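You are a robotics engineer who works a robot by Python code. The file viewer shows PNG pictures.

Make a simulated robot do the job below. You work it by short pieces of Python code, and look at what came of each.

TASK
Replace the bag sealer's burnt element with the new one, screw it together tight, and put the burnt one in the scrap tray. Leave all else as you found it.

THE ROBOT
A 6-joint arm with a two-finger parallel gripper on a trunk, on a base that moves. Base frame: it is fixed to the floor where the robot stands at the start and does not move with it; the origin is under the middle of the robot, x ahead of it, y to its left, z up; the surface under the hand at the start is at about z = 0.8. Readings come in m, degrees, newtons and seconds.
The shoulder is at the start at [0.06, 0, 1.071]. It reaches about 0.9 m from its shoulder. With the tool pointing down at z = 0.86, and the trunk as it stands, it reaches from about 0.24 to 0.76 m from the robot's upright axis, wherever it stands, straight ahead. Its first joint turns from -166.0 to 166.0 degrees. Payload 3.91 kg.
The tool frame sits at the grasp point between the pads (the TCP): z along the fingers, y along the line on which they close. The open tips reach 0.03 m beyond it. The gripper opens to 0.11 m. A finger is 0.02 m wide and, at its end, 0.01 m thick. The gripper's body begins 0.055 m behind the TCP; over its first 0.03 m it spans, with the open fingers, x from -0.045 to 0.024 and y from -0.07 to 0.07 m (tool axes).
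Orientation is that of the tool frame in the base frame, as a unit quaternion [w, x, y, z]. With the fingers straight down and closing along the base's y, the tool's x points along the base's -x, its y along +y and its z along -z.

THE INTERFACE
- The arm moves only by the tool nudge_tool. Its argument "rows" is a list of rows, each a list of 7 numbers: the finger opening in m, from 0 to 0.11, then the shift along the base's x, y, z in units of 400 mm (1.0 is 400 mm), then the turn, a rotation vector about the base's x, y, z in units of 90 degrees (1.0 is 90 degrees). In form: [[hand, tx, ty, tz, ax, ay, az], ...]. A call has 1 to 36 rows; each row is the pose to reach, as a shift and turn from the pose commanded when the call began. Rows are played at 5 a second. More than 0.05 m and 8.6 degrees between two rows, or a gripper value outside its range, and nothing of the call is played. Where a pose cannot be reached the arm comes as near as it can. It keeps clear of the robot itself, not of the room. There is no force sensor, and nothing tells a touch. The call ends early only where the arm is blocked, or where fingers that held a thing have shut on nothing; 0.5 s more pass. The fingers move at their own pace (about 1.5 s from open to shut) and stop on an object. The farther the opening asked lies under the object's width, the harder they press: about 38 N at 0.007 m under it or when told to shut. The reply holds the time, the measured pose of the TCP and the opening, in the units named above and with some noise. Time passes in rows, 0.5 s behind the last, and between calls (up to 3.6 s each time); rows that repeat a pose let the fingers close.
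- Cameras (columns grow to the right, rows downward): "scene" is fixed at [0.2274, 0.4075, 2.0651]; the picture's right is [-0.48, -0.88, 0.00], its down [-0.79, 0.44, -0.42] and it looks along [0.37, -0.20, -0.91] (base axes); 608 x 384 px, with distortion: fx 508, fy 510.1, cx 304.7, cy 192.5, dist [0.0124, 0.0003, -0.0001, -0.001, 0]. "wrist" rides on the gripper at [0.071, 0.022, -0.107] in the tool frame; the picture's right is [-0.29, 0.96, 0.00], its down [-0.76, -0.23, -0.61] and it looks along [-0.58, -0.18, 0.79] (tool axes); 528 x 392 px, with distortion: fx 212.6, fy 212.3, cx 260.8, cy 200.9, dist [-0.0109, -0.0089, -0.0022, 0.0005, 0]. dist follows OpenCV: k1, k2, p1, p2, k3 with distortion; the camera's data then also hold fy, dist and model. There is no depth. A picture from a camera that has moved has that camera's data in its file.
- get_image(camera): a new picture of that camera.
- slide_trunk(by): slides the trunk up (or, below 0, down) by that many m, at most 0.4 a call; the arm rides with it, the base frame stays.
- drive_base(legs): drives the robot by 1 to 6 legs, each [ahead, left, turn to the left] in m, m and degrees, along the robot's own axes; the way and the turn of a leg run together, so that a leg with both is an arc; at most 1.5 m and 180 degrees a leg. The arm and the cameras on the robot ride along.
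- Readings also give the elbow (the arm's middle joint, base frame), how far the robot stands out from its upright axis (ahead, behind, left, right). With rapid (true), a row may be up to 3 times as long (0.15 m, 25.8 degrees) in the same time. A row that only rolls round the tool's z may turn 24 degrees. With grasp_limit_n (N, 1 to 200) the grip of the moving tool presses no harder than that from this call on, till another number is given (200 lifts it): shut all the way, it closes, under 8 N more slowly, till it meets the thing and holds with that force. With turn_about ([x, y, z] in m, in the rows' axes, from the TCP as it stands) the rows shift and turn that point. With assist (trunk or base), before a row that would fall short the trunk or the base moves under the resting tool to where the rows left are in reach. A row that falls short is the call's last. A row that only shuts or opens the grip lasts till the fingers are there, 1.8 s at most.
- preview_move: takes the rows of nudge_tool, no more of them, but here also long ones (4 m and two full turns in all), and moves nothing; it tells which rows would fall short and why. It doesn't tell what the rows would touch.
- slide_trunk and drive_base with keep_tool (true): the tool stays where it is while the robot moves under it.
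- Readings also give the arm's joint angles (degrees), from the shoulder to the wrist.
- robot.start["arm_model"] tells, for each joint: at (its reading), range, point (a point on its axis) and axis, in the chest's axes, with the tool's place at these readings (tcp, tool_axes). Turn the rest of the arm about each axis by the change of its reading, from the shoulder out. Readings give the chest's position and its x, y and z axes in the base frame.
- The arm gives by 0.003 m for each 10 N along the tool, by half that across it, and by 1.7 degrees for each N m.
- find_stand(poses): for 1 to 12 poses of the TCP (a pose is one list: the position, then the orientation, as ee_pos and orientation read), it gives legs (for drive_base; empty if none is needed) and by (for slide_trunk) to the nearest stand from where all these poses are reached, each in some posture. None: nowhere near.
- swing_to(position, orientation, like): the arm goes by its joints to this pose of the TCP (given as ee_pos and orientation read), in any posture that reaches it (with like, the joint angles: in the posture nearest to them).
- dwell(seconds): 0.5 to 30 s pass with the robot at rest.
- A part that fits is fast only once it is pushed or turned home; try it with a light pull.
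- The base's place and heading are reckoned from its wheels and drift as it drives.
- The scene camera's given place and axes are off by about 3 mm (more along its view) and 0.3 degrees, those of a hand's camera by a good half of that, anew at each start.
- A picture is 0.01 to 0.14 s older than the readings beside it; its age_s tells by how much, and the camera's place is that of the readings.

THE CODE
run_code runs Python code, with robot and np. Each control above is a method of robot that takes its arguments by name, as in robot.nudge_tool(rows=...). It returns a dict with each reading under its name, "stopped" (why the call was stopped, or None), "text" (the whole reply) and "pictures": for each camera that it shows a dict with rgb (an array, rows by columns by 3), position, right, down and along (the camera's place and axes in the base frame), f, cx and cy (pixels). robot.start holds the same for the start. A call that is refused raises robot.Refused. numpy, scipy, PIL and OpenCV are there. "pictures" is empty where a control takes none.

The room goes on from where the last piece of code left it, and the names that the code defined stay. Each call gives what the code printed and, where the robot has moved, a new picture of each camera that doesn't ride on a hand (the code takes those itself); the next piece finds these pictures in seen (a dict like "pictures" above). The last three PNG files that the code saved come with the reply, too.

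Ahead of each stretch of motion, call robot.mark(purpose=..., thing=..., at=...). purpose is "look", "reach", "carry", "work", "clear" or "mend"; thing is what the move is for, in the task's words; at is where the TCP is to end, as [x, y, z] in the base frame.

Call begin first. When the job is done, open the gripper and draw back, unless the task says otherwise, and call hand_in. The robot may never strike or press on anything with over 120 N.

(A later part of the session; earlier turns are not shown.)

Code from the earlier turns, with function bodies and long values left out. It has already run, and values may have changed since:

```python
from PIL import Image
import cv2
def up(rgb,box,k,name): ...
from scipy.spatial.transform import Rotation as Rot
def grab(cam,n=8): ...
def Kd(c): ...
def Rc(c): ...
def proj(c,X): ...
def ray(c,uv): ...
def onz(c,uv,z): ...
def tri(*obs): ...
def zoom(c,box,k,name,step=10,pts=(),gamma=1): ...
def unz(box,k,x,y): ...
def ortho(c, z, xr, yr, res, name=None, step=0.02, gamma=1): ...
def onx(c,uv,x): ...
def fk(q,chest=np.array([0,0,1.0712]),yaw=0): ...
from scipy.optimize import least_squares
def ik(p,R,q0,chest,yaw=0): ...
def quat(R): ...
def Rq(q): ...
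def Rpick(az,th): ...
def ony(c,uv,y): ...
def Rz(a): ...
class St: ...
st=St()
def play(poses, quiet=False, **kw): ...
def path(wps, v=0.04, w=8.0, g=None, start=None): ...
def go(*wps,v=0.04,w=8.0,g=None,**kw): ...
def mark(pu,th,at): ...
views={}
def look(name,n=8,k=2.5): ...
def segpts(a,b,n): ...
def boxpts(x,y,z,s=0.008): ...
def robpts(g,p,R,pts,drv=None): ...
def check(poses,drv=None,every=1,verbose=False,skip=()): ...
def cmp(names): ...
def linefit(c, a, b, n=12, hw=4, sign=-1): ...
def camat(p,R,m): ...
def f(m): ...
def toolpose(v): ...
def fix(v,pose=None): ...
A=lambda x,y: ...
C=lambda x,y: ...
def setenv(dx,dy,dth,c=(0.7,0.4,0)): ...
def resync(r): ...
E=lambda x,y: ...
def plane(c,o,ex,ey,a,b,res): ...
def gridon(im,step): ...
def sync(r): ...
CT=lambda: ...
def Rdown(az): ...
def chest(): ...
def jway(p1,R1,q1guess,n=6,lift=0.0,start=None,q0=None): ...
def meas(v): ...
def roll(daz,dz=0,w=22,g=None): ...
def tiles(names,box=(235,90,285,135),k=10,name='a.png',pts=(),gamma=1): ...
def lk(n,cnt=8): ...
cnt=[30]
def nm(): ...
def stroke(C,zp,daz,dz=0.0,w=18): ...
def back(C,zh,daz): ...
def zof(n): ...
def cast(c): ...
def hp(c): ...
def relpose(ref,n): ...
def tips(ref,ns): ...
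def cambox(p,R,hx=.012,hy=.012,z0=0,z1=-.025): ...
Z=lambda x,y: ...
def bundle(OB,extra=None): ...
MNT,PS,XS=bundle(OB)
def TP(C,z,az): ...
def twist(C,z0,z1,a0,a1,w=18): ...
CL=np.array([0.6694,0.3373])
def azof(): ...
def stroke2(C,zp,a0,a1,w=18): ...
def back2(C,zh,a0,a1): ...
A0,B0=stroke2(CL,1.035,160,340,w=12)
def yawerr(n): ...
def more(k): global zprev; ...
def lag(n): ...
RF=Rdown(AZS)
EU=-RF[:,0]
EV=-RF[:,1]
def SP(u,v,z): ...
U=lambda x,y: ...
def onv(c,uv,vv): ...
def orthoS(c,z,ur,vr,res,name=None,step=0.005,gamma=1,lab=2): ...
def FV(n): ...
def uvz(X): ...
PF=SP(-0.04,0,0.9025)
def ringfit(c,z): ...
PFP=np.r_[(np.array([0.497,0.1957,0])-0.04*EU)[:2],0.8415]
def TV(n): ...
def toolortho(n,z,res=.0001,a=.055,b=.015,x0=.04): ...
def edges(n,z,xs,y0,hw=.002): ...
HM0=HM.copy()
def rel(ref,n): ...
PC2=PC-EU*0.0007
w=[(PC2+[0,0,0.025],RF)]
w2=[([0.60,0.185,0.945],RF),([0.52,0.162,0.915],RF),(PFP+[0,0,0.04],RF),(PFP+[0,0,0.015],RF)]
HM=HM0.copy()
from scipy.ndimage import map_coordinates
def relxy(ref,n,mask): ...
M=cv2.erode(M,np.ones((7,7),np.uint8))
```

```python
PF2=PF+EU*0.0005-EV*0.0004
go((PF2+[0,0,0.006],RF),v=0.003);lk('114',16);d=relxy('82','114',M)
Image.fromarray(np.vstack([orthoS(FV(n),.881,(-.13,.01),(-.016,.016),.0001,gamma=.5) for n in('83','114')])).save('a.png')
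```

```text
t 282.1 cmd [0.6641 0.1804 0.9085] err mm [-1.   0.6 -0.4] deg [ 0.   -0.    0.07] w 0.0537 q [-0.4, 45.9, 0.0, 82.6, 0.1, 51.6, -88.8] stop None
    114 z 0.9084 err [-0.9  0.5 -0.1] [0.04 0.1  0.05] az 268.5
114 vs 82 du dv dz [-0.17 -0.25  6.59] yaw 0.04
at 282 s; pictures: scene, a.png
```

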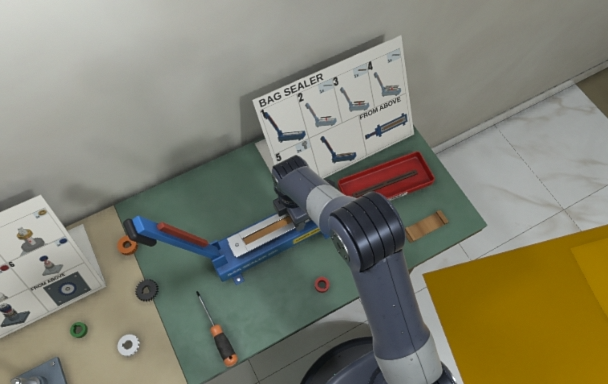

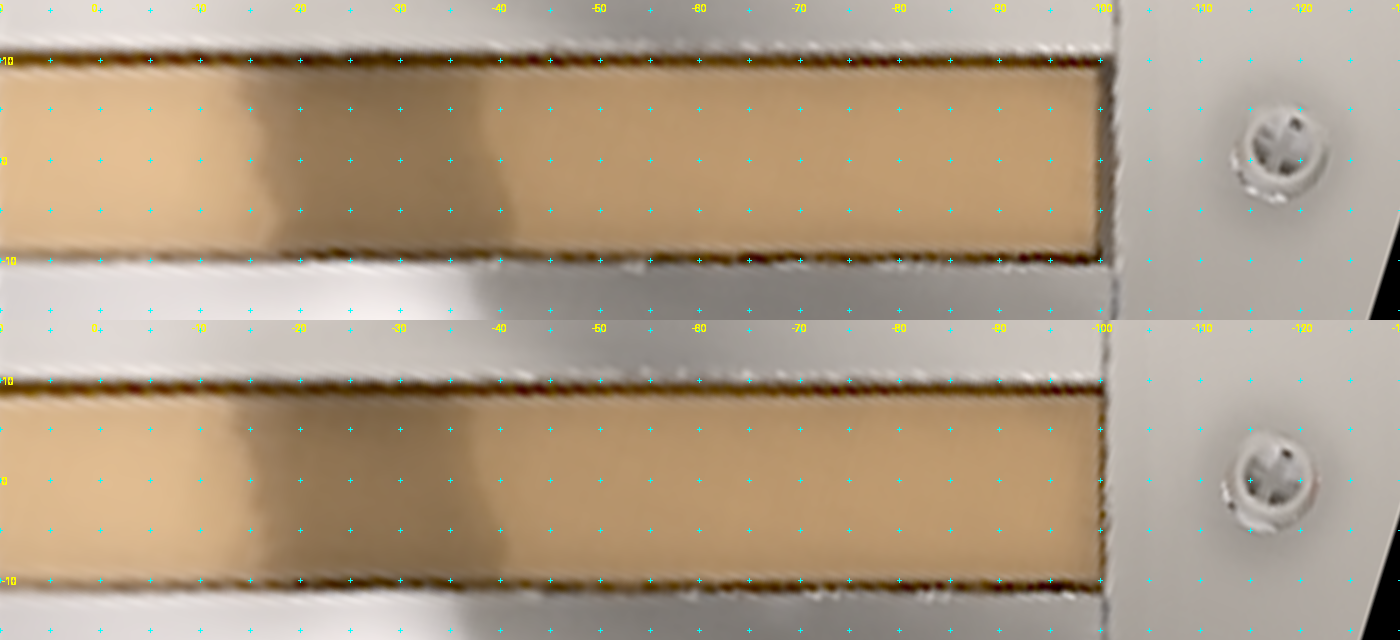

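```python
PF2=PF2-EU*0.0003+EV*0.0001
go((PF2+[0,0,-0.002],RF),v=0.002);lk('115',16);d=relxy('82','115',M)
Image.fromarray(np.vstack([orthoS(FV(n),.881,(-.13,.01),(-.016,.016),.0001,gamma=.7) for n in('81','115')])).save('a.png')
views['S']=grab('scene',16);tiles(['S1','S'],box=(215,225,260,270),k=15,name='c.png')
print(edges('115',.024,[.025,.04,.055,.075],.0267))
```

```text
t 283.5 cmd [0.6642 0.1801 0.9005] err mm [-2.   0.1  0.9] deg [-0.08  0.08  0.07] w 0.0537 q [-0.4, 46.7, 0.0, 82.6, 0.0, 50.8, -88.8] stop None
    115 z 0.9014 err [-1.1 -0.3  0.9] [-0.08  0.17  0.06] az 268.5
115 vs 82 du dv dz [-0.67 -0.19 -0.42] yaw -0.04
(array([-0.25, -0.17, -0.12, -0.02]), array([54.6 , 54.35, 54.35, 54.35]))
at 284 s; pictures: scene, a.png, c.png
```

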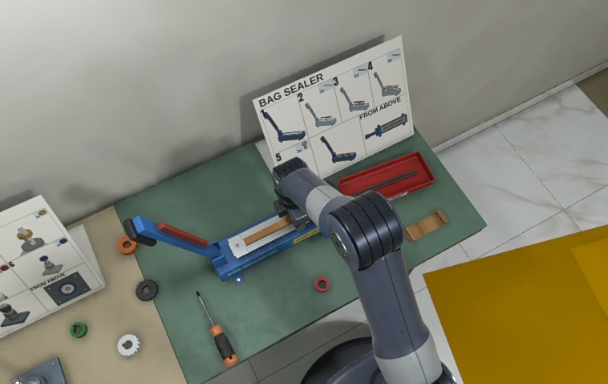

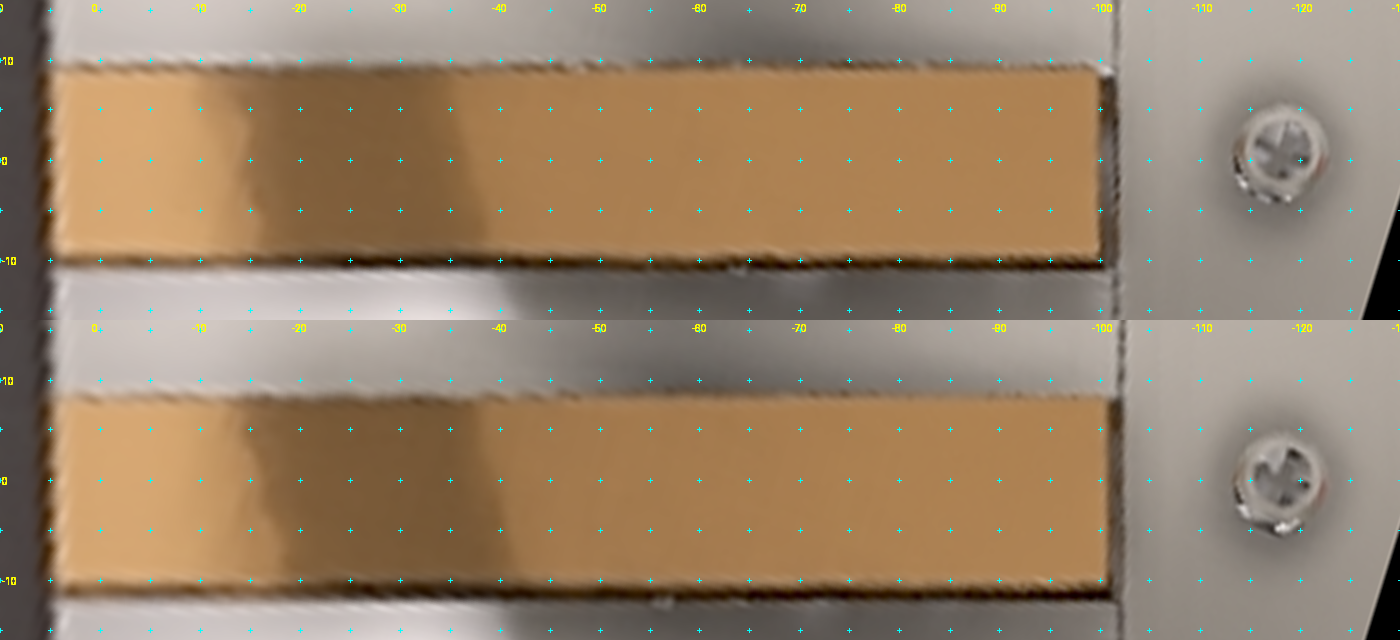

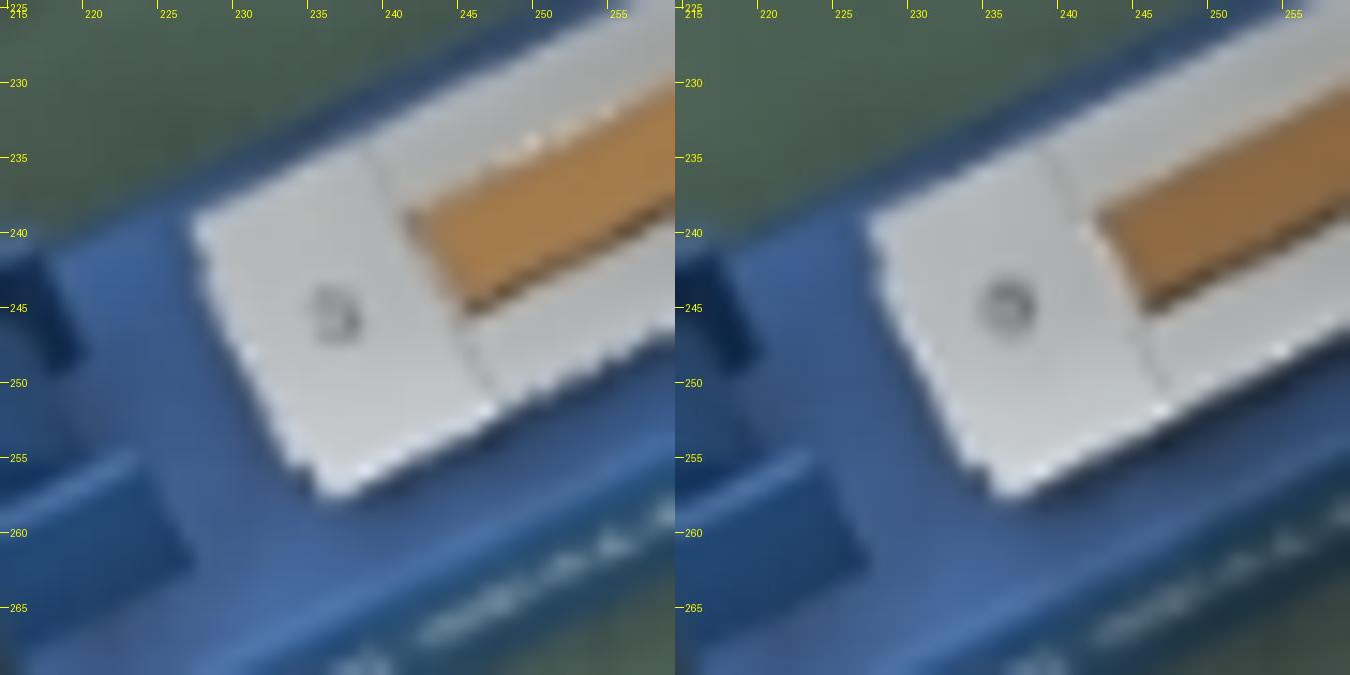

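```python
play([(0.0,PF2+[0,0,-0.004],RF)]);lk('116',12)
mark('clear','clamp frame',PF2+[0,0,0.035])
play([(0.0,PF2+[0,0,-0.0015],RF),(0.07,PF2+[0,0,-0.0015],RF)]);lk('117',12)
go((PF+[0,0,0.0345],RF),v=0.02);lk('118',16)
Image.fromarray(np.vstack([orthoS(FV(n),.878,(-.145,.02),(-.032,.032),.00012) for n in('80','118')])).save('a.png')
views['S']=grab('scene',16);tiles(['S1','S'],box=(215,225,260,270),k=15,name='c.png')
```

```text
t 283.9 cmd [0.6642 0.1801 0.8985] err mm [-2.1 -0.   2.9] deg [ 0.   -0.    0.07] w 0.0537 q [-0.4, 46.7, 0.0, 82.7, 0.0, 50.7, -88.8] stop None
    116 z 0.9014 err [-1.3 -0.4  2.9] [-0.05  0.1   0.06] az 268.5
t 284.6 cmd [0.6642 0.1801 0.901 ] err mm [-0.5  0.5 -1.4] deg [-0.08  0.08  0.07] w 0.0698 q [-0.4, 46.8, 0.0, 82.7, 0.0, 50.7, -88.8] stop None
    117 z 0.9003 err [-0.6 -0.4 -0.7] [-0.08  0.19  0.06] az 268.5
t 285.9 cmd [0.6645 0.1799 0.937 ] err mm [-0.2  0.9  0.1] deg [ 0.   -0.    0.07] w 0.0698 q [-0.4, 43.0, 0.0, 81.6, 0.0, 55.5, -88.8] stop None
    118 z 0.9374 err [-0.5  0.3  0.4] [-0.04  0.06  0.06] az 268.5
at 286 s; pictures: scene, a.png, c.png
```

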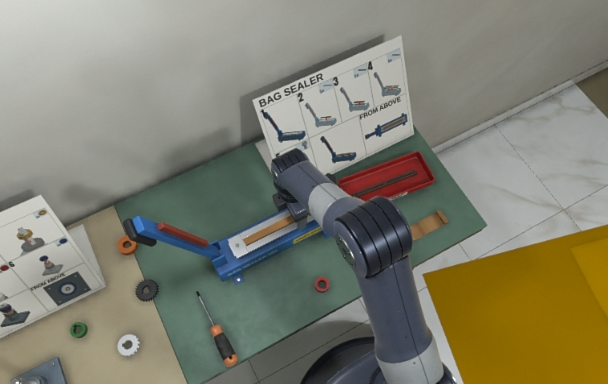

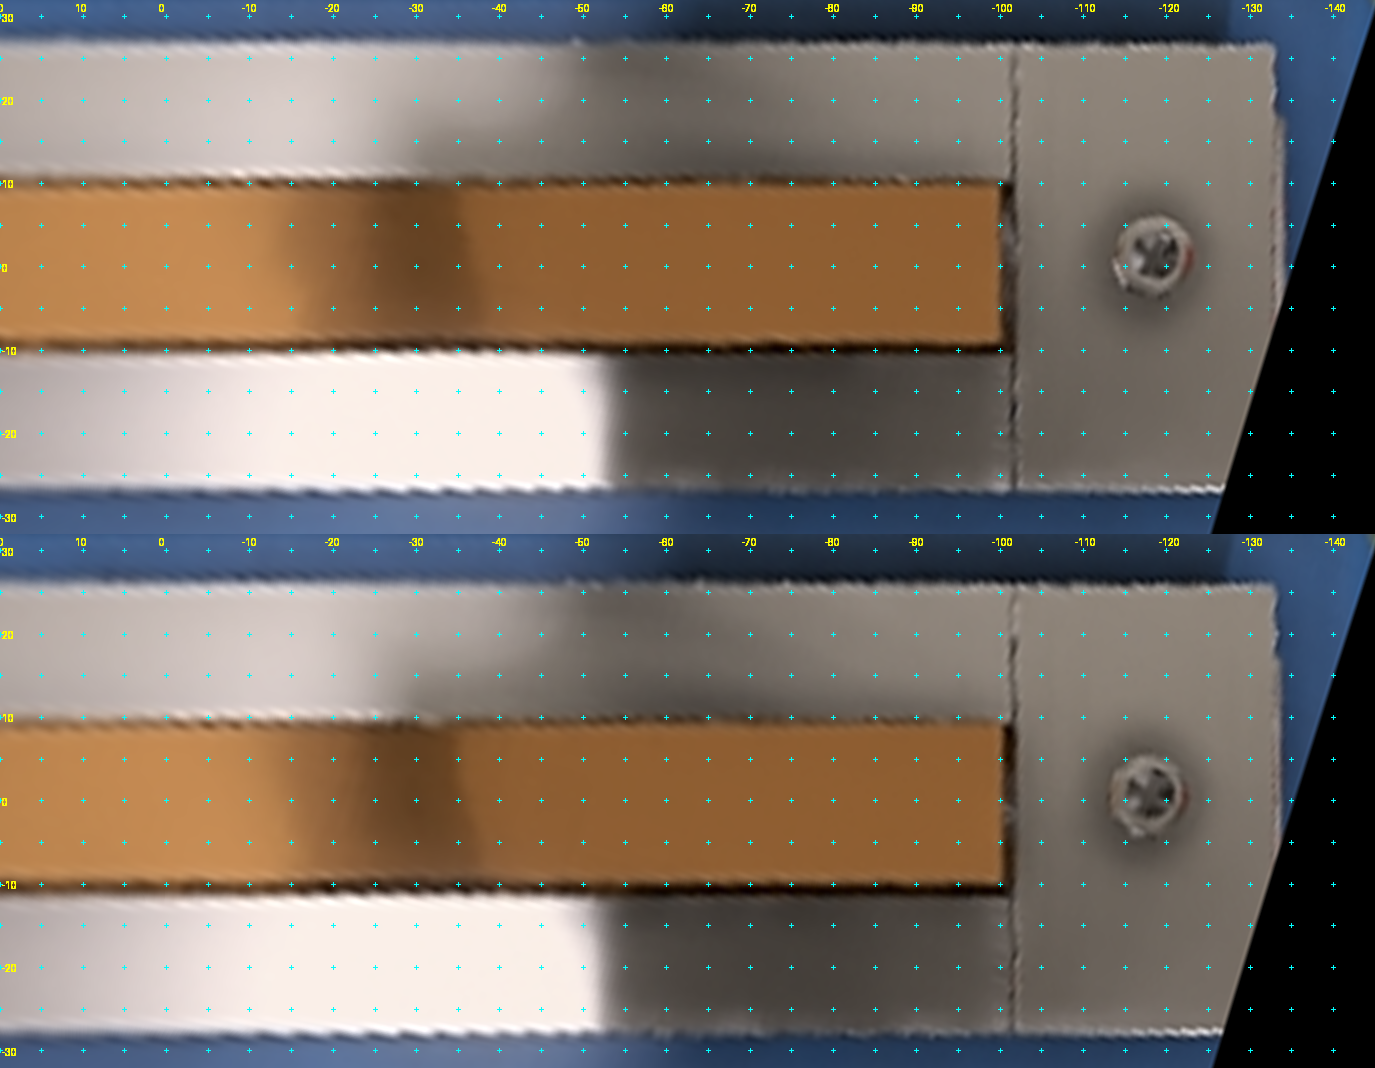

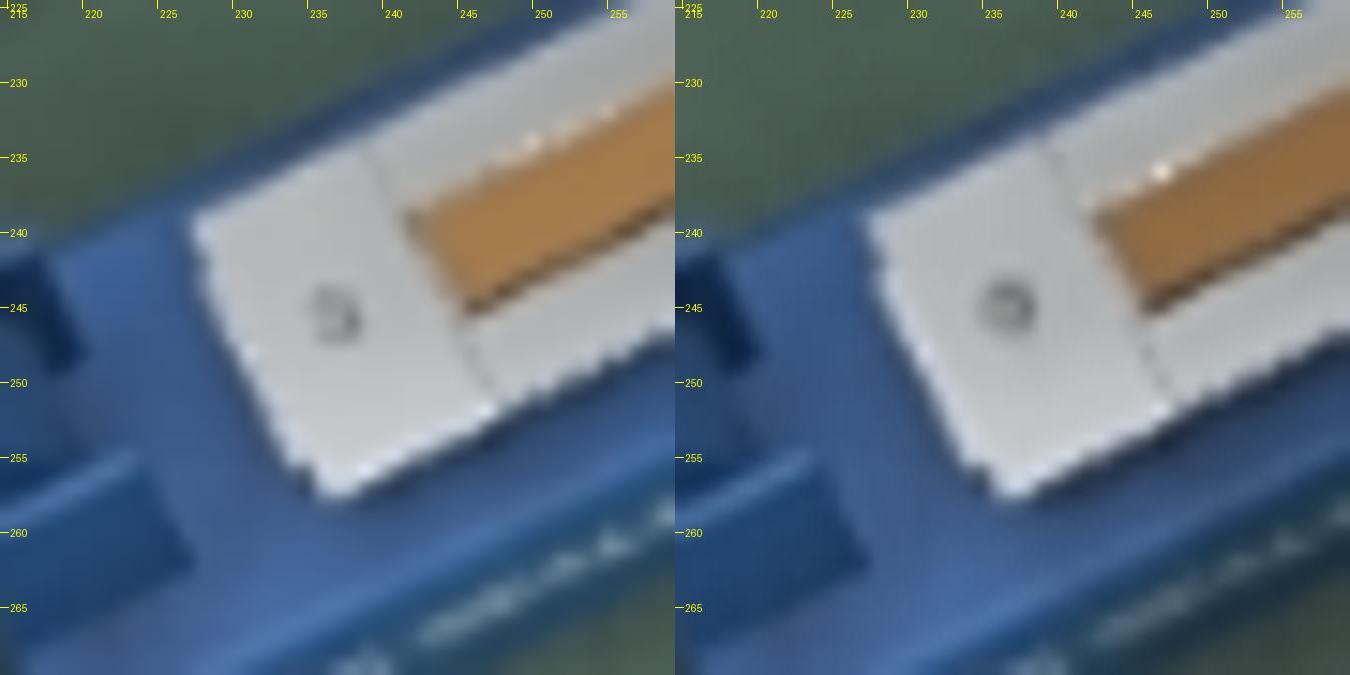

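```python
v=FV('79');print(onz(v,(264.5,114.8),.8085),onz(v,(267,158),.815),onz(v,(269,205),.8185))
v=FV('17');print(onz(v,(257.2,115.3),.8085),onz(v,(257.2,156),.815),onz(v,(256.5,205),.8185))
PA3=np.array([0.480,0.4755,0.8178]);RA3=Rpick(0,3.0)
wp=[([0.645,0.19,0.975],Rpick(-87,86)),([0.56,0.29,0.99],Rpick(-60,65)),([0.49,0.42,0.95],Rpick(-25,35)),([0.476,0.474,0.875],Rpick(-3,9)),(PA3+[0,0,0.03],RA3)]
ps=path(wp,g=0.058)+path([(PA3,RA3)],v=0.012,start=wp[-1],g=0.058);check(ps[:-8])
mark('reach','screwdriver',PA3)
play(ps,grasp_limit_n=200);lk('119',12)
axp=proj(CT(),[[0,0,z] for z in(0,.03,.07,.12,.163)])
tiles(['17','119'],box=(200,100,320,235),k=6,name='b.png',pts=axp)
```

```text
[0.6276 0.4742 0.8085] [0.5168 0.474  0.815 ] [0.4607 0.4743 0.8185]
[0.6341 0.483  0.8085] [0.5228 0.4815 0.815 ] [0.4619 0.4811 0.8185]
16 rows; ikerr 0.0000 qmin [-71.  28.   0.  82. -98.  52. -88.] qmax [ -1.  59.   0. 112.  -1.  72. -10.] dq [6. 6. 0. 5. 9. 5. 9.]
   [(('fing', 'frame'), 0.046, 0), (('body', 'table'), 0.066, 15), (('fing', 'body'), 0.066, 0), (('wrist', 'table'), 0.075, 15), (('fing', 'table'), 0.077, 15), (('body', 'lever'), 0.084, 5)]
t 291.0 cmd [0.48   0.4755 0.8178] err mm [-1.6  1.2 -1.2] deg [-0.08  0.08 -0.08] w 0.0577 q [-72.6, 80.2, 0.0, 102.5, -108.2, 87.7, 2.5] stop None
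    119 z 0.8166 err [-1.5  1.  -1.2] [-0.1   0.08 -0.02] az 0.0
at 291 s; pictures: scene, b.png
```

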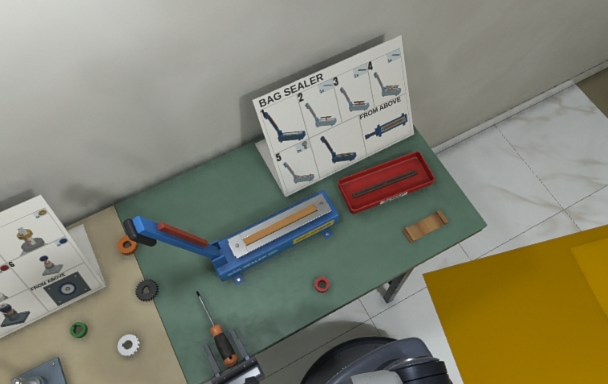

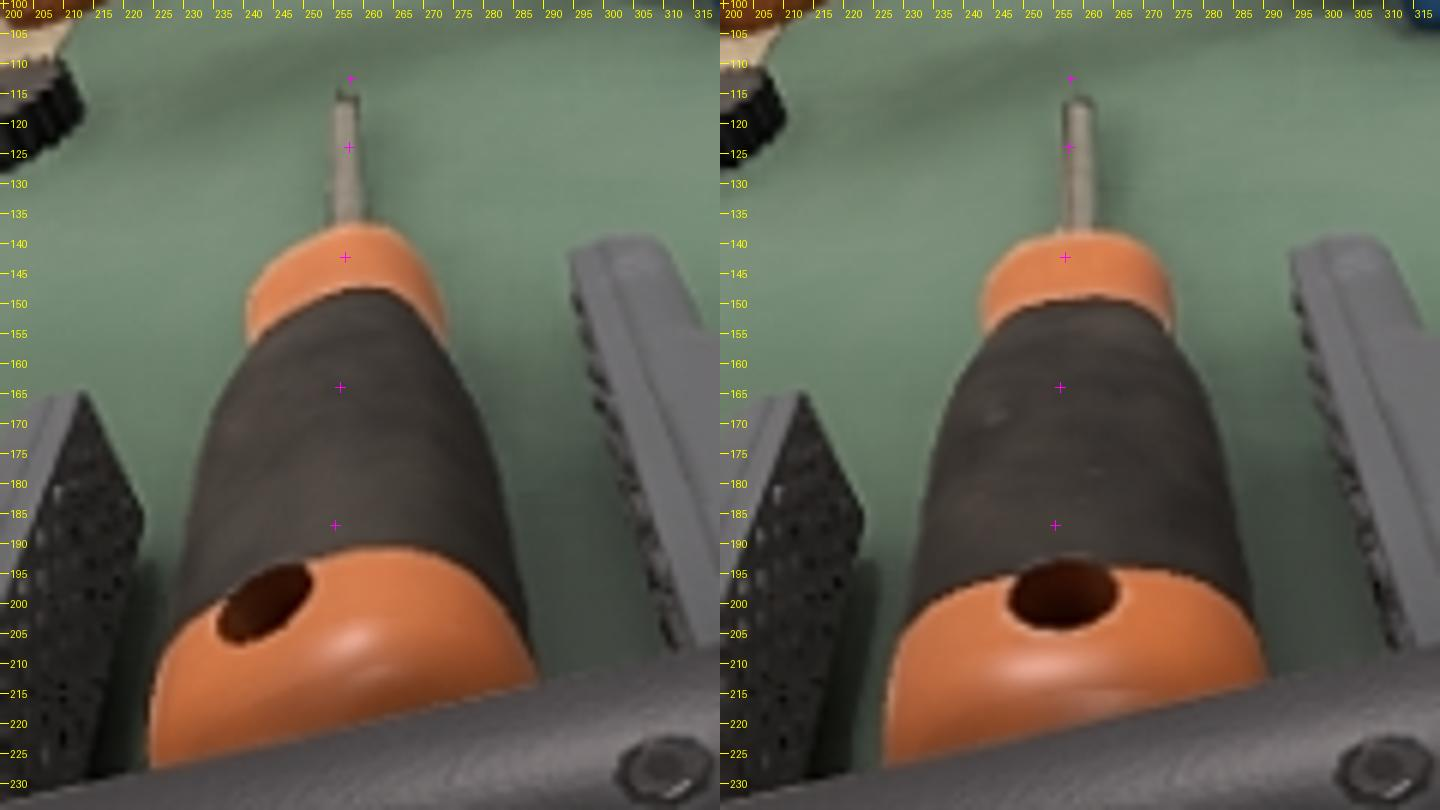

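```python
PA3=PA3+[0,-0.0023,0];RA3=Rpick(0.3,3.4)
play([(0.048,PA3,RA3),(0.0,PA3,RA3),(0.0,PA3,RA3)]);lk('120',8)
assert 0.029<st.last['gripper_width']<0.035
mark('carry','screwdriver',[*CL,1.058])
go((PA3+[0,0,0.02],RA3),v=0.012);lk('121',8)
tiles(['19','120','121'],box=(200,100,320,235),k=4,name='b.png',pts=axp)
```

```text
t 291.9 cmd [0.48   0.4732 0.8178] err mm [-2.4  0.6 -0.5] deg [-0.07  0.09 -0.05] w 0.0328 q [-72.4, 79.9, 0.0, 103.4, -108.9, 87.6, 3.2] stop None
    120 z 0.8177 err [-2.1  0.5 -0.1] [-0.02  0.04  0.12] az 0.3
t 293.6 cmd [0.48   0.4732 0.8378] err mm [ 1.   0.2 -0.9] deg [-0.06  0.09  0.27] w 0.0328 q [-72.0, 76.6, 0.0, 105.5, -109.2, 87.2, 2.1] stop None
    121 z 0.837 err [ 0.8  0.5 -0.8] [-0.02  0.07  0.2 ] az 0.3
at 294 s; pictures: scene, b.png
```

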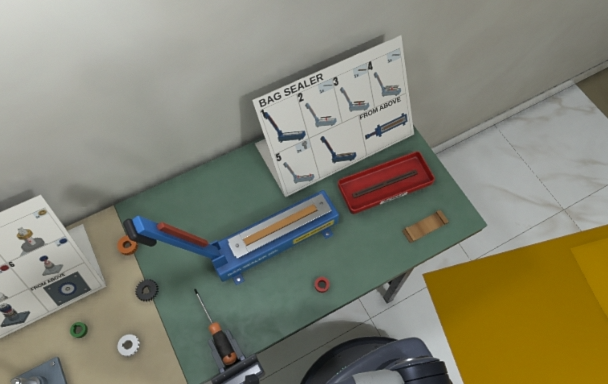

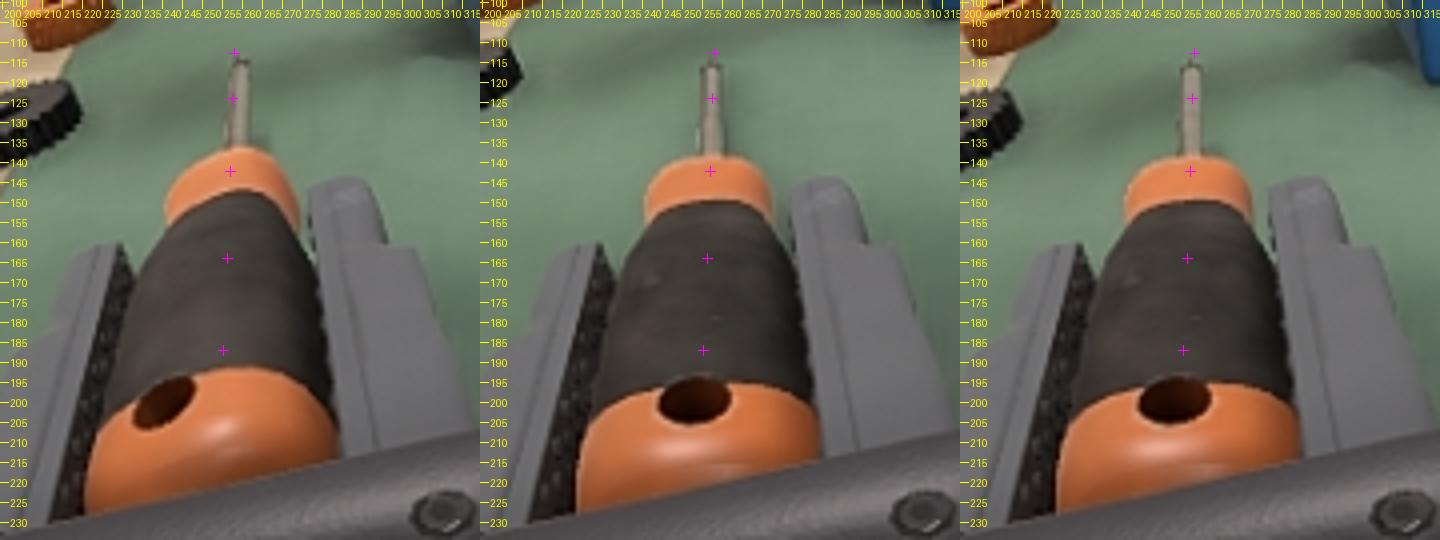

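```python
tiles(['19','78','121'],box=(248,106,268,126),k=24,name='a.png',pts=axp)
```

```text
at 294 s; pictures: a.png
```

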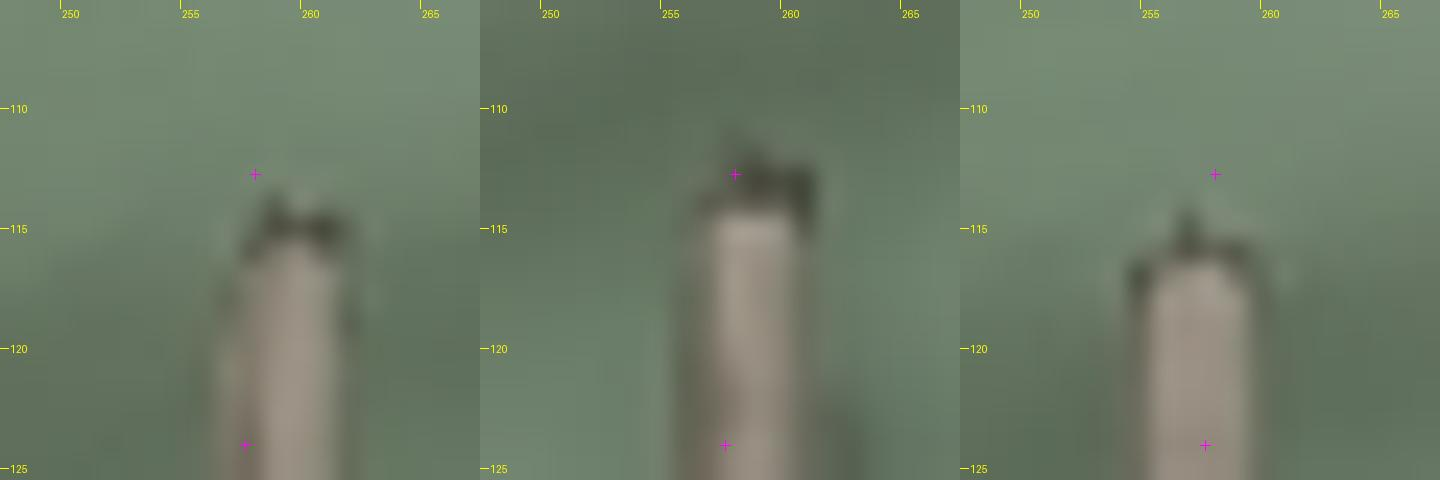

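```python
TOFF=np.array([-0.0015,-0.002,0]);DRV=(np.array([-.0015,-.002,.163]),np.array([0,0,1.]))
w=[([0.465,0.47,0.90],Rpick(-5,20)),([0.475,0.43,0.98],Rpick(-14,48)),([0.53,0.37,1.06],Rpick(-35,75)),([0.62,0.335,1.085],Rpick(-70,88)),TP(CL,1.07,270),TP(CL,1.056,250)]
check(path(w)[1:],DRV)
go(w[0]);c=look('122',16,k=0);zoom(c,(300,0,400,70),7,'tmp.jpg');a_=np.array(Image.open('tmp.jpg'));zoom(views['77'],(300,0,400,70),7,'tmp.jpg');Image.fromarray(np.hstack([np.array(Image.open('tmp.jpg')),a_])).save('b.png')
go(*w[1:]);lk('123',12)
def tw(C,z0,z1,a0,a1,w=18,pre=[]):
    try: return play(pre+twist(C,z0,z1,a0,a1,w),quiet=True)
    except robot.Refused as e: print('refused',str(e)[:150]);return play(pre+twist(C,z0,z1,a0,a1,8.3),quiet=True)
tw(CL,1.056,1.056,250,340);lk('124',12)
tiles(['123','124'],box=(245,97,275,127),k=20)
```

```text
21 rows; ikerr 0.0000 qmin [ -73.   18.    0.   67. -105.   46. -101.] qmax [-18.  66.   0. 116.  -0.  77.  -3.] dq [ 6. 10.  0.  5. 14.  9. 16.]
   [(('shaft', 'frame'), 0.018, 20), (('shaft', 'table'), 0.031, 0), (('shaft', 'body'), 0.035, 3), (('body', 'table'), 0.035, 0), (('shaft', 'lever'), 0.038, 20), (('handle', 'table'), 0.038, 0)]
t 295.1 cmd [0.465 0.47  0.9  ] err mm [-1.4 -0.4 -0.6] deg [ 0.01 -0.12 -0.02] w 0.0328 q [-73.5, 54.9, 0.0, 113.6, -97.7, 68.1, -12.2] stop None
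t 300.1 cmd [0.667  0.3366 1.056 ] err mm [-0.1  0.4  1.1] deg [-0.16  0.03  0.21] w 0.0329 q [-18.2, 37.2, 0.0, 68.2, -0.1, 74.7, -52.5] stop None
    123 z 1.0563 err [0.1 0.3 0.3] [-0.16  0.09  0.15] az 250.0
    124 z 1.0557 err [-0.5  0.2 -0.3] [ 0.3   0.08 -0.16] az 340.0
at 302 s; pictures: scene, b.png, a.png
```

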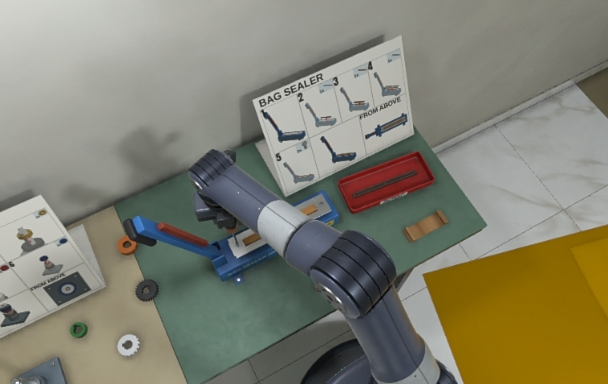

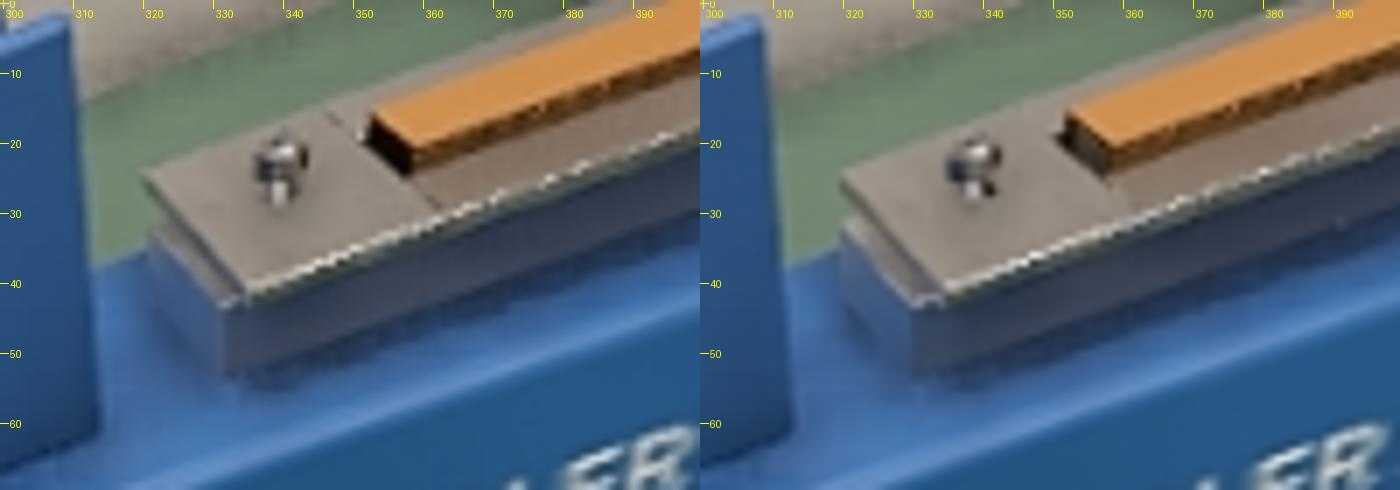

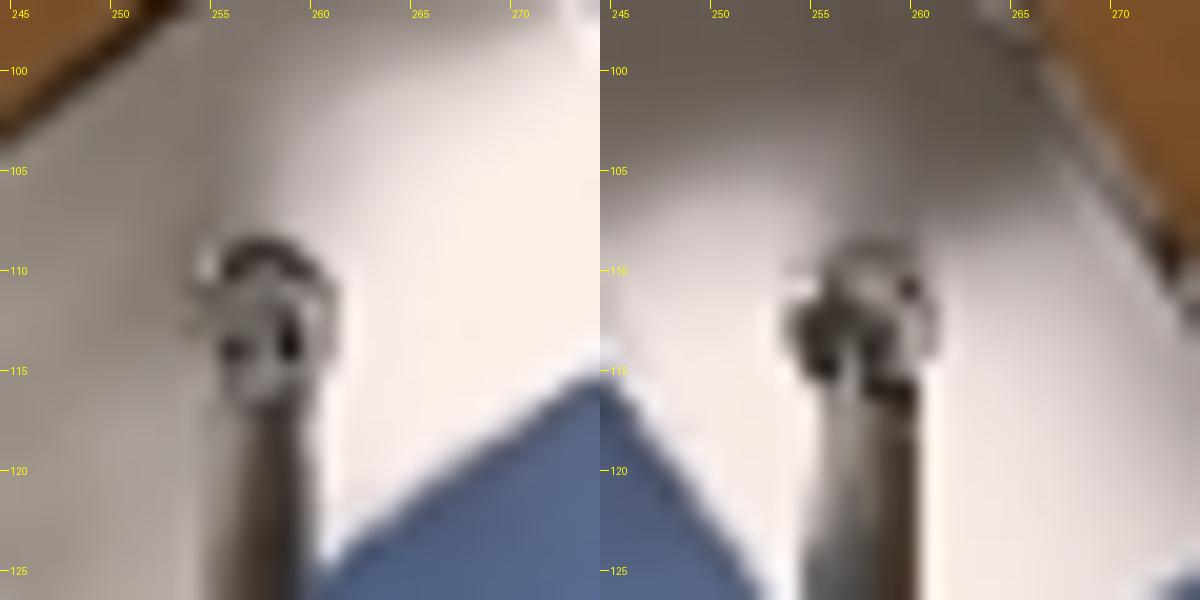

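```python
HM=HM0.copy()
def vis(ref,n):
    p,R=relpose(ref,n);ye=Rot.from_matrix(R@views[n]['cR'].T).as_rotvec(degrees=True)[2]
    print('      vis z %.5f'%p[2],'tip',((p+R@DRV[0])[:2]*1e3).round(1),'lag %.2f'%ye,'w',views[n]['read']['gripper_width']);return p[2],ye
cnt[0]=200
mark('work','left screw',[*CL,1.04])
def strokeT(C,zp,a0,a1,r0,r1,w=18):
    go(TP(C,zp,a0),v=0.006,quiet=True);a=nm();lk(a);z0,_=vis(r0,a)
    tw(C,zp,zp,a0,a1,w);b=nm();lk(b);z,ye=vis(r1,b);return a,b,z0,z,ye
def backT(C,zh,a0,a1):
    ps=path([TP(C,zh,a0)],v=0.012);tw(C,zh,zh,a0,a1,22,pre=ps+[ps[-1]])
a,b,z0,z,ye=strokeT(CL,1.042,340,160,B0,A0,12);s=[a,b]
backT(CL,z+0.009,160,340);a,b,z0,z,ye=strokeT(CL,z-0.0045,340,160,B0,A0);s+=[a,b]
tiles(s,box=(235,97,285,227),k=6)
```

```text
201 z 1.0469 err [-0.2 -0.   4.9] [ 0.28  0.06 -0.07] az 340.0
      vis z 1.04689 tip [670.  337.8] lag -0.04 w 0.0329
    202 z 1.045 err [-2.  -0.4  3. ] [-0.16  0.1   0.05] az 160.0
      vis z 1.04538 tip [668.2 336.6] lag 0.24 w 0.0329
    203 z 1.0454 err [0.  0.6 4.5] [0.1  0.11 0.  ] az 340.0
      vis z 1.04541 tip [669.9 338. ] lag 0.00 w 0.0329
    204 z 1.0453 err [-1.7 -0.8  4.4] [-0.18  0.08  0.08] az 160.0
      vis z 1.04500 tip [668.2 336.5] lag 0.17 w 0.0329
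at 314 s; pictures: scene, a.png
```

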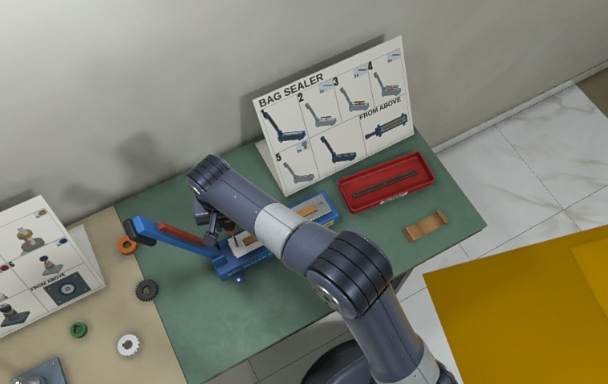

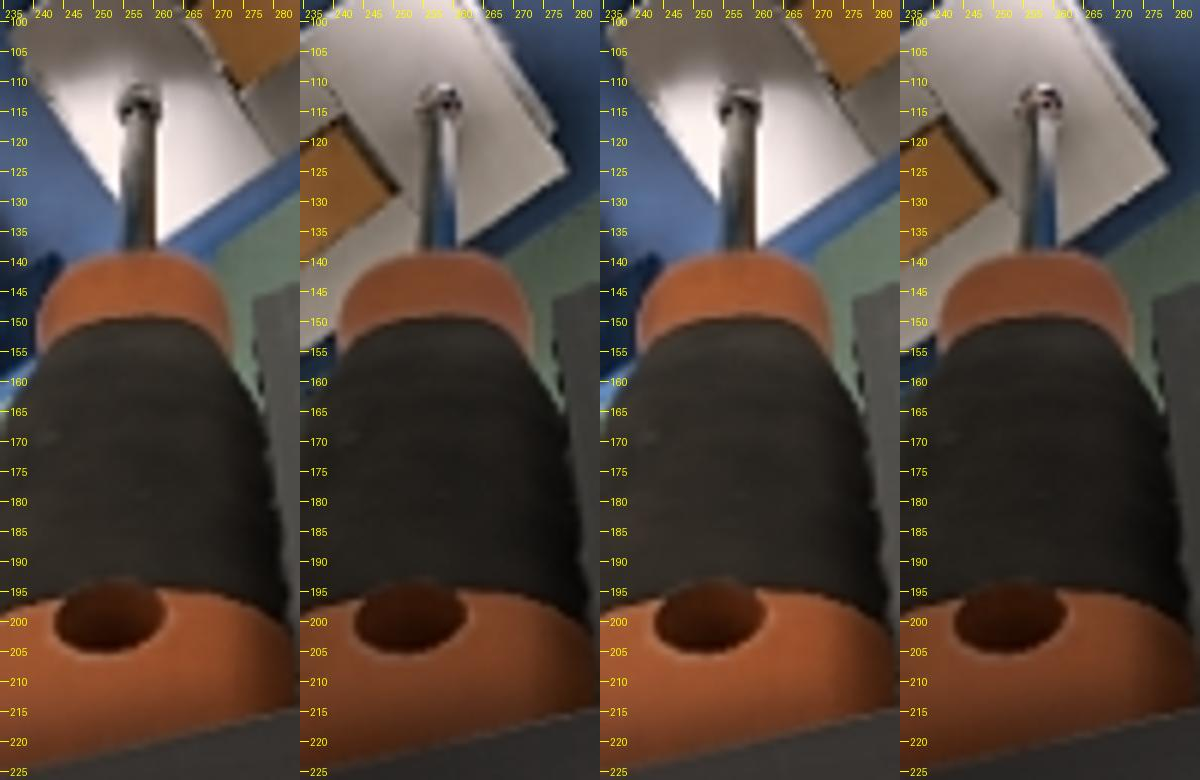

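```python
TOFF=np.array([-0.0018,-0.0013,0]);DRV=(np.array([-.0018,-.0013,.163]),np.array([0,0,1.]))
CR=np.array([0.6626,0.1018])
mark('carry','screwdriver',[*CR,1.056])
go(TP(CL,1.068,160),TP([0.668,0.29],1.075,185),TP([0.663,0.12],1.07,240),TP(CR,1.056,245));lk('125',12)
tw(CR,1.056,1.056,245,335);lk('126',12)
tiles(['125','126'],box=(245,97,275,127),k=20,gamma=1.5)
```

```text
t 317.6 cmd [0.6607 0.1007 1.056 ] err mm [-0.8  1.6 -1.8] deg [0.1  0.06 0.19] w 0.0329 q [8.8, 33.7, 0.0, 73.8, 0.0, 72.6, -74.7] stop None
    125 z 1.0555 err [-0.   0.7 -0.5] [0.04 0.07 0.24] az 245.0
    126 z 1.0565 err [-0.4  0.2  0.5] [-0.1   0.01  0.01] az 335.0
at 319 s; pictures: scene, a.png
```

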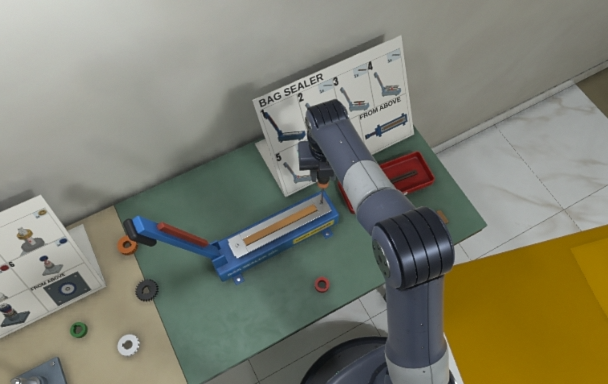

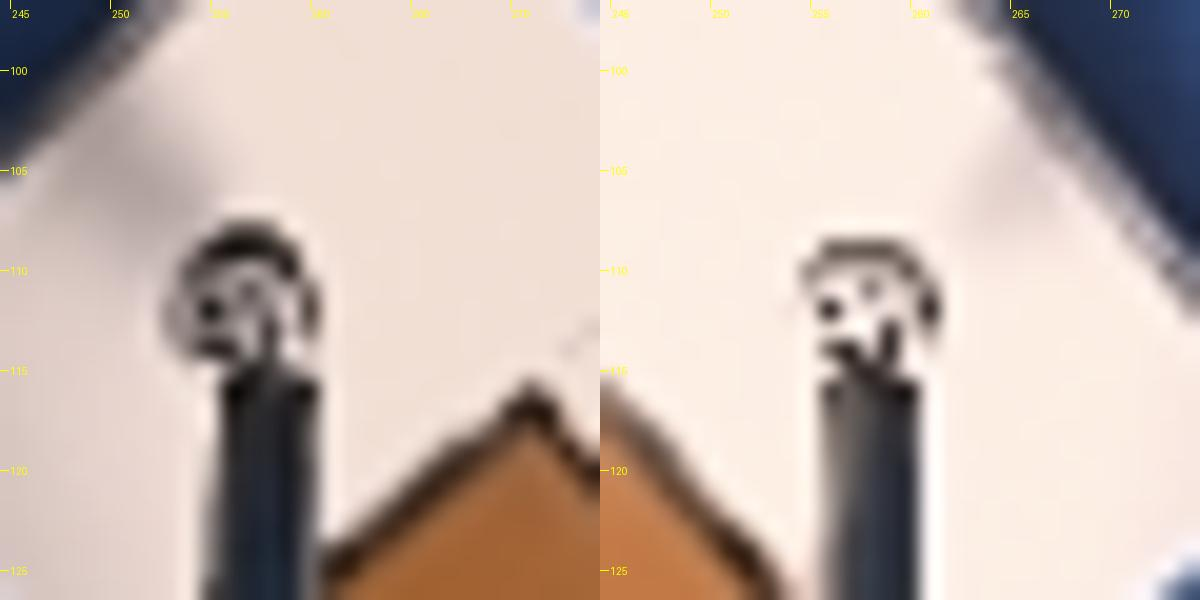

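```python
CR=np.array([0.6629,0.1015])
mark('work','right screw',[*CR,1.036])
a,b,z0,z,ye=strokeT(CR,1.042,335,65,'35','34',15);s=[a,b]
for i in range(5):
    zp=z;backT(CR,z+0.009,65,335);a,b,z0,z,ye=strokeT(CR,z-0.005,335,65,'35','34');s+=[a,b];print(i+2,'sink %.2f'%((zp-z)*1e3))
    if abs(zp-z-.0006)>.00012 or abs(ye)>.55: break
tiles(s[-4:],box=(235,97,285,227),k=6)
```

```text
205 z 1.0461 err [-0.3  0.8  4.1] [-0.21  0.01 -0.19] az 335.0
      vis z 1.04534 tip [662.2 102.4] lag -0.19 w 0.0329
    206 z 1.045 err [-0.7 -0.3  3. ] [0.15 0.21 0.22] az 65.0
      vis z 1.04527 tip [662.1 101.9] lag 0.24 w 0.0329
    207 z 1.0455 err [0.4 1.1 5.2] [-0.02 -0.03 -0.06] az 335.0
      vis z 1.04481 tip [662.2 102.4] lag 0.01 w 0.0329
    208 z 1.0445 err [-0.6  1.   4.2] [-0.01  0.2  -0.03] az 65.0
      vis z 1.04462 tip [662. 102.] lag -0.11 w 0.0329
2 sink 0.65
    209 z 1.0445 err [-0.1  1.   4.9] [-0.01 -0.09 -0.26] az 335.0
      vis z 1.04418 tip [662.3 102.5] lag -0.14 w 0.0329
    210 z 1.0438 err [-1.   0.4  4.2] [-0.02  0.08  0.05] az 65.0
      vis z 1.04407 tip [662.  102.1] lag 0.02 w 0.0329
3 sink 0.55
    211 z 1.0436 err [0.2 0.6 4.5] [ 0.03  0.04 -0.08] az 335.0
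      vis z 1.04355 tip [662.4 102.7] lag -0.03 w 0.0329
    212 z 1.0432 err [-0.1  1.   4.1] [-0.13  0.3   0.24] az 65.0
      vis z 1.04344 tip [661.8 102.1] lag 0.29 w 0.0329
4 sink 0.63
    213 z 1.0439 err [0.2 0.6 5.5] [ 0.04 -0.18 -0.05] az 335.0
      vis z 1.04288 tip [662.4 102.6] lag 0.08 w 0.0329
    214 z 1.0433 err [-0.2  0.3  4.9] [-0.14  0.3   0.04] az 65.0
      vis z 1.04283 tip [661.8 102.1] lag -0.03 w 0.0329
5 sink 0.61
    215 z 1.0436 err [0.3 0.1 5.8] [ 0.13  0.13 -0.04] az 335.0
      vis z 1.04224 tip [662.3 102.8] lag 0.02 w 0.0329
    216 z 1.0429 err [-0.5  0.3  5.1] [-0.14  0.38  0.1 ] az 65.0
      vis z 1.04221 tip [661.7 102. ] lag -0.00 w 0.0329
6 sink 0.62
at 368 s; pictures: scene, a.png
```

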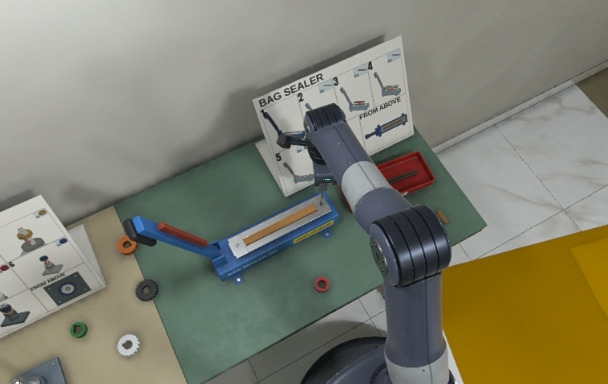

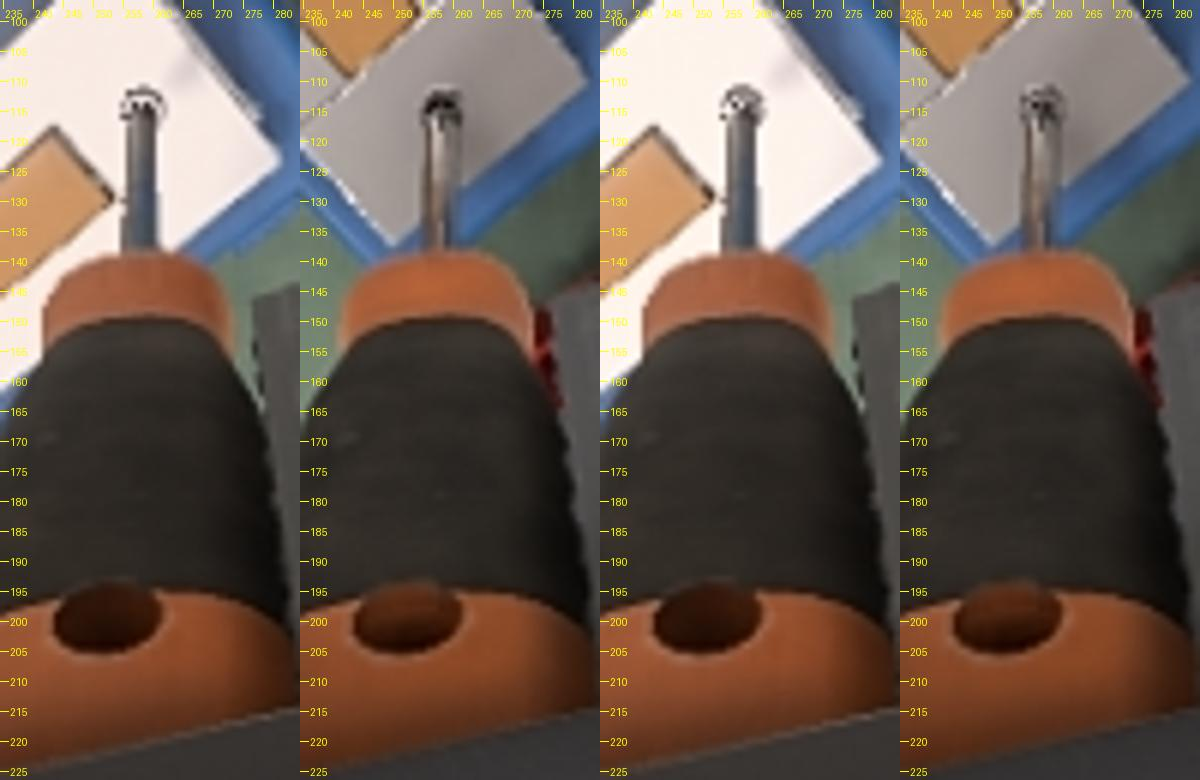

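```python
def hole(n):
    f=views[n]['flt'][188:222,230:275];r=f[...,0];m=(r<0.55*np.median(r[20:24]))&(f[...,0]>1.8*f[...,2]+3)
    m=cv2.morphologyEx(m.astype(np.uint8),cv2.MORPH_OPEN,np.ones((3,3),np.uint8))>0
    yy,xx=np.nonzero(m);return (round(xx.mean()+230,1),round(yy.mean()+188,1)) if len(xx) else (0,0)
def step(C,zp,da):
    a0=azof();play([(0.0,*TP(C,zp,a0-da*t)) for t in ((0.5,1) if da>8 else (1,))],quiet=True);b=nm();look(b,n=6,k=0);p,R=meas(views[b])
    print(b,'az %.0f z %.4f lag %.2f'%(azof(),p[2],lag(b)),'w',st.last['gripper_width'],'hole',hole(b));return b
backT(CR,z+0.009,65,335);zp=1.0355
go(TP(CR,zp,335),v=0.006,quiet=True);a=nm();lk(a);vis('35',a);print(hole(a))
tw(CR,zp,zp,335,260,15);b=nm();lk(b);s=[a,b];print(hole(b))
while lag(s[-1])<0.5 and azof()>85 and abs(st.last['gripper_width']-.0329)<.00025: s.append(step(CR,zp,15))
tiles(s[-4:],box=(235,97,285,227),k=6)
```

```text
217 z 1.0422 err [-0.5  0.6  6.7] [ 0.04 -0.3  -0.03] az 335.0
      vis z 1.04174 tip [662.3 102.6] lag 0.05 w 0.0329
(np.float64(252.3), np.float64(199.6))
    218 z 1.0419 err [-0.4 -0.4  6.4] [-0.14 -0.32  0.04] az 260.0
(np.float64(254.9), np.float64(202.6))
219 az 245 z 1.0417 lag 0.20 w 0.0329 hole (np.float64(255.0), np.float64(216.8))
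220 az 230 z 1.0416 lag 0.06 w 0.0329 hole (np.float64(260.0), np.float64(199.0))
221 az 215 z 1.0416 lag 0.04 w 0.0329 hole (0, 0)
222 az 200 z 1.0420 lag 0.18 w 0.0329 hole (0, 0)
223 az 185 z 1.0414 lag 0.25 w 0.0329 hole (0, 0)
224 az 170 z 1.0411 lag 0.31 w 0.0329 hole (np.float64(247.8), np.float64(201.1))
225 az 155 z 1.0414 lag 0.14 w 0.0329 hole (np.float64(249.3), np.float64(201.3))
226 az 140 z 1.0416 lag 0.07 w 0.0329 hole (np.float64(252.0), np.float64(202.2))
227 az 125 z 1.0417 lag 0.33 w 0.0329 hole (np.float64(251.6), np.float64(201.7))
228 az 110 z 1.0415 lag 0.34 w 0.0329 hole (np.float64(254.9), np.float64(201.1))
229 az 95 z 1.0409 lag 0.23 w 0.0329 hole (np.float64(251.9), np.float64(202.4))
230 az 80 z 1.0416 lag 0.00 w 0.0329 hole (np.float64(251.1), np.float64(202.2))
at 384 s; pictures: scene, a.png
```

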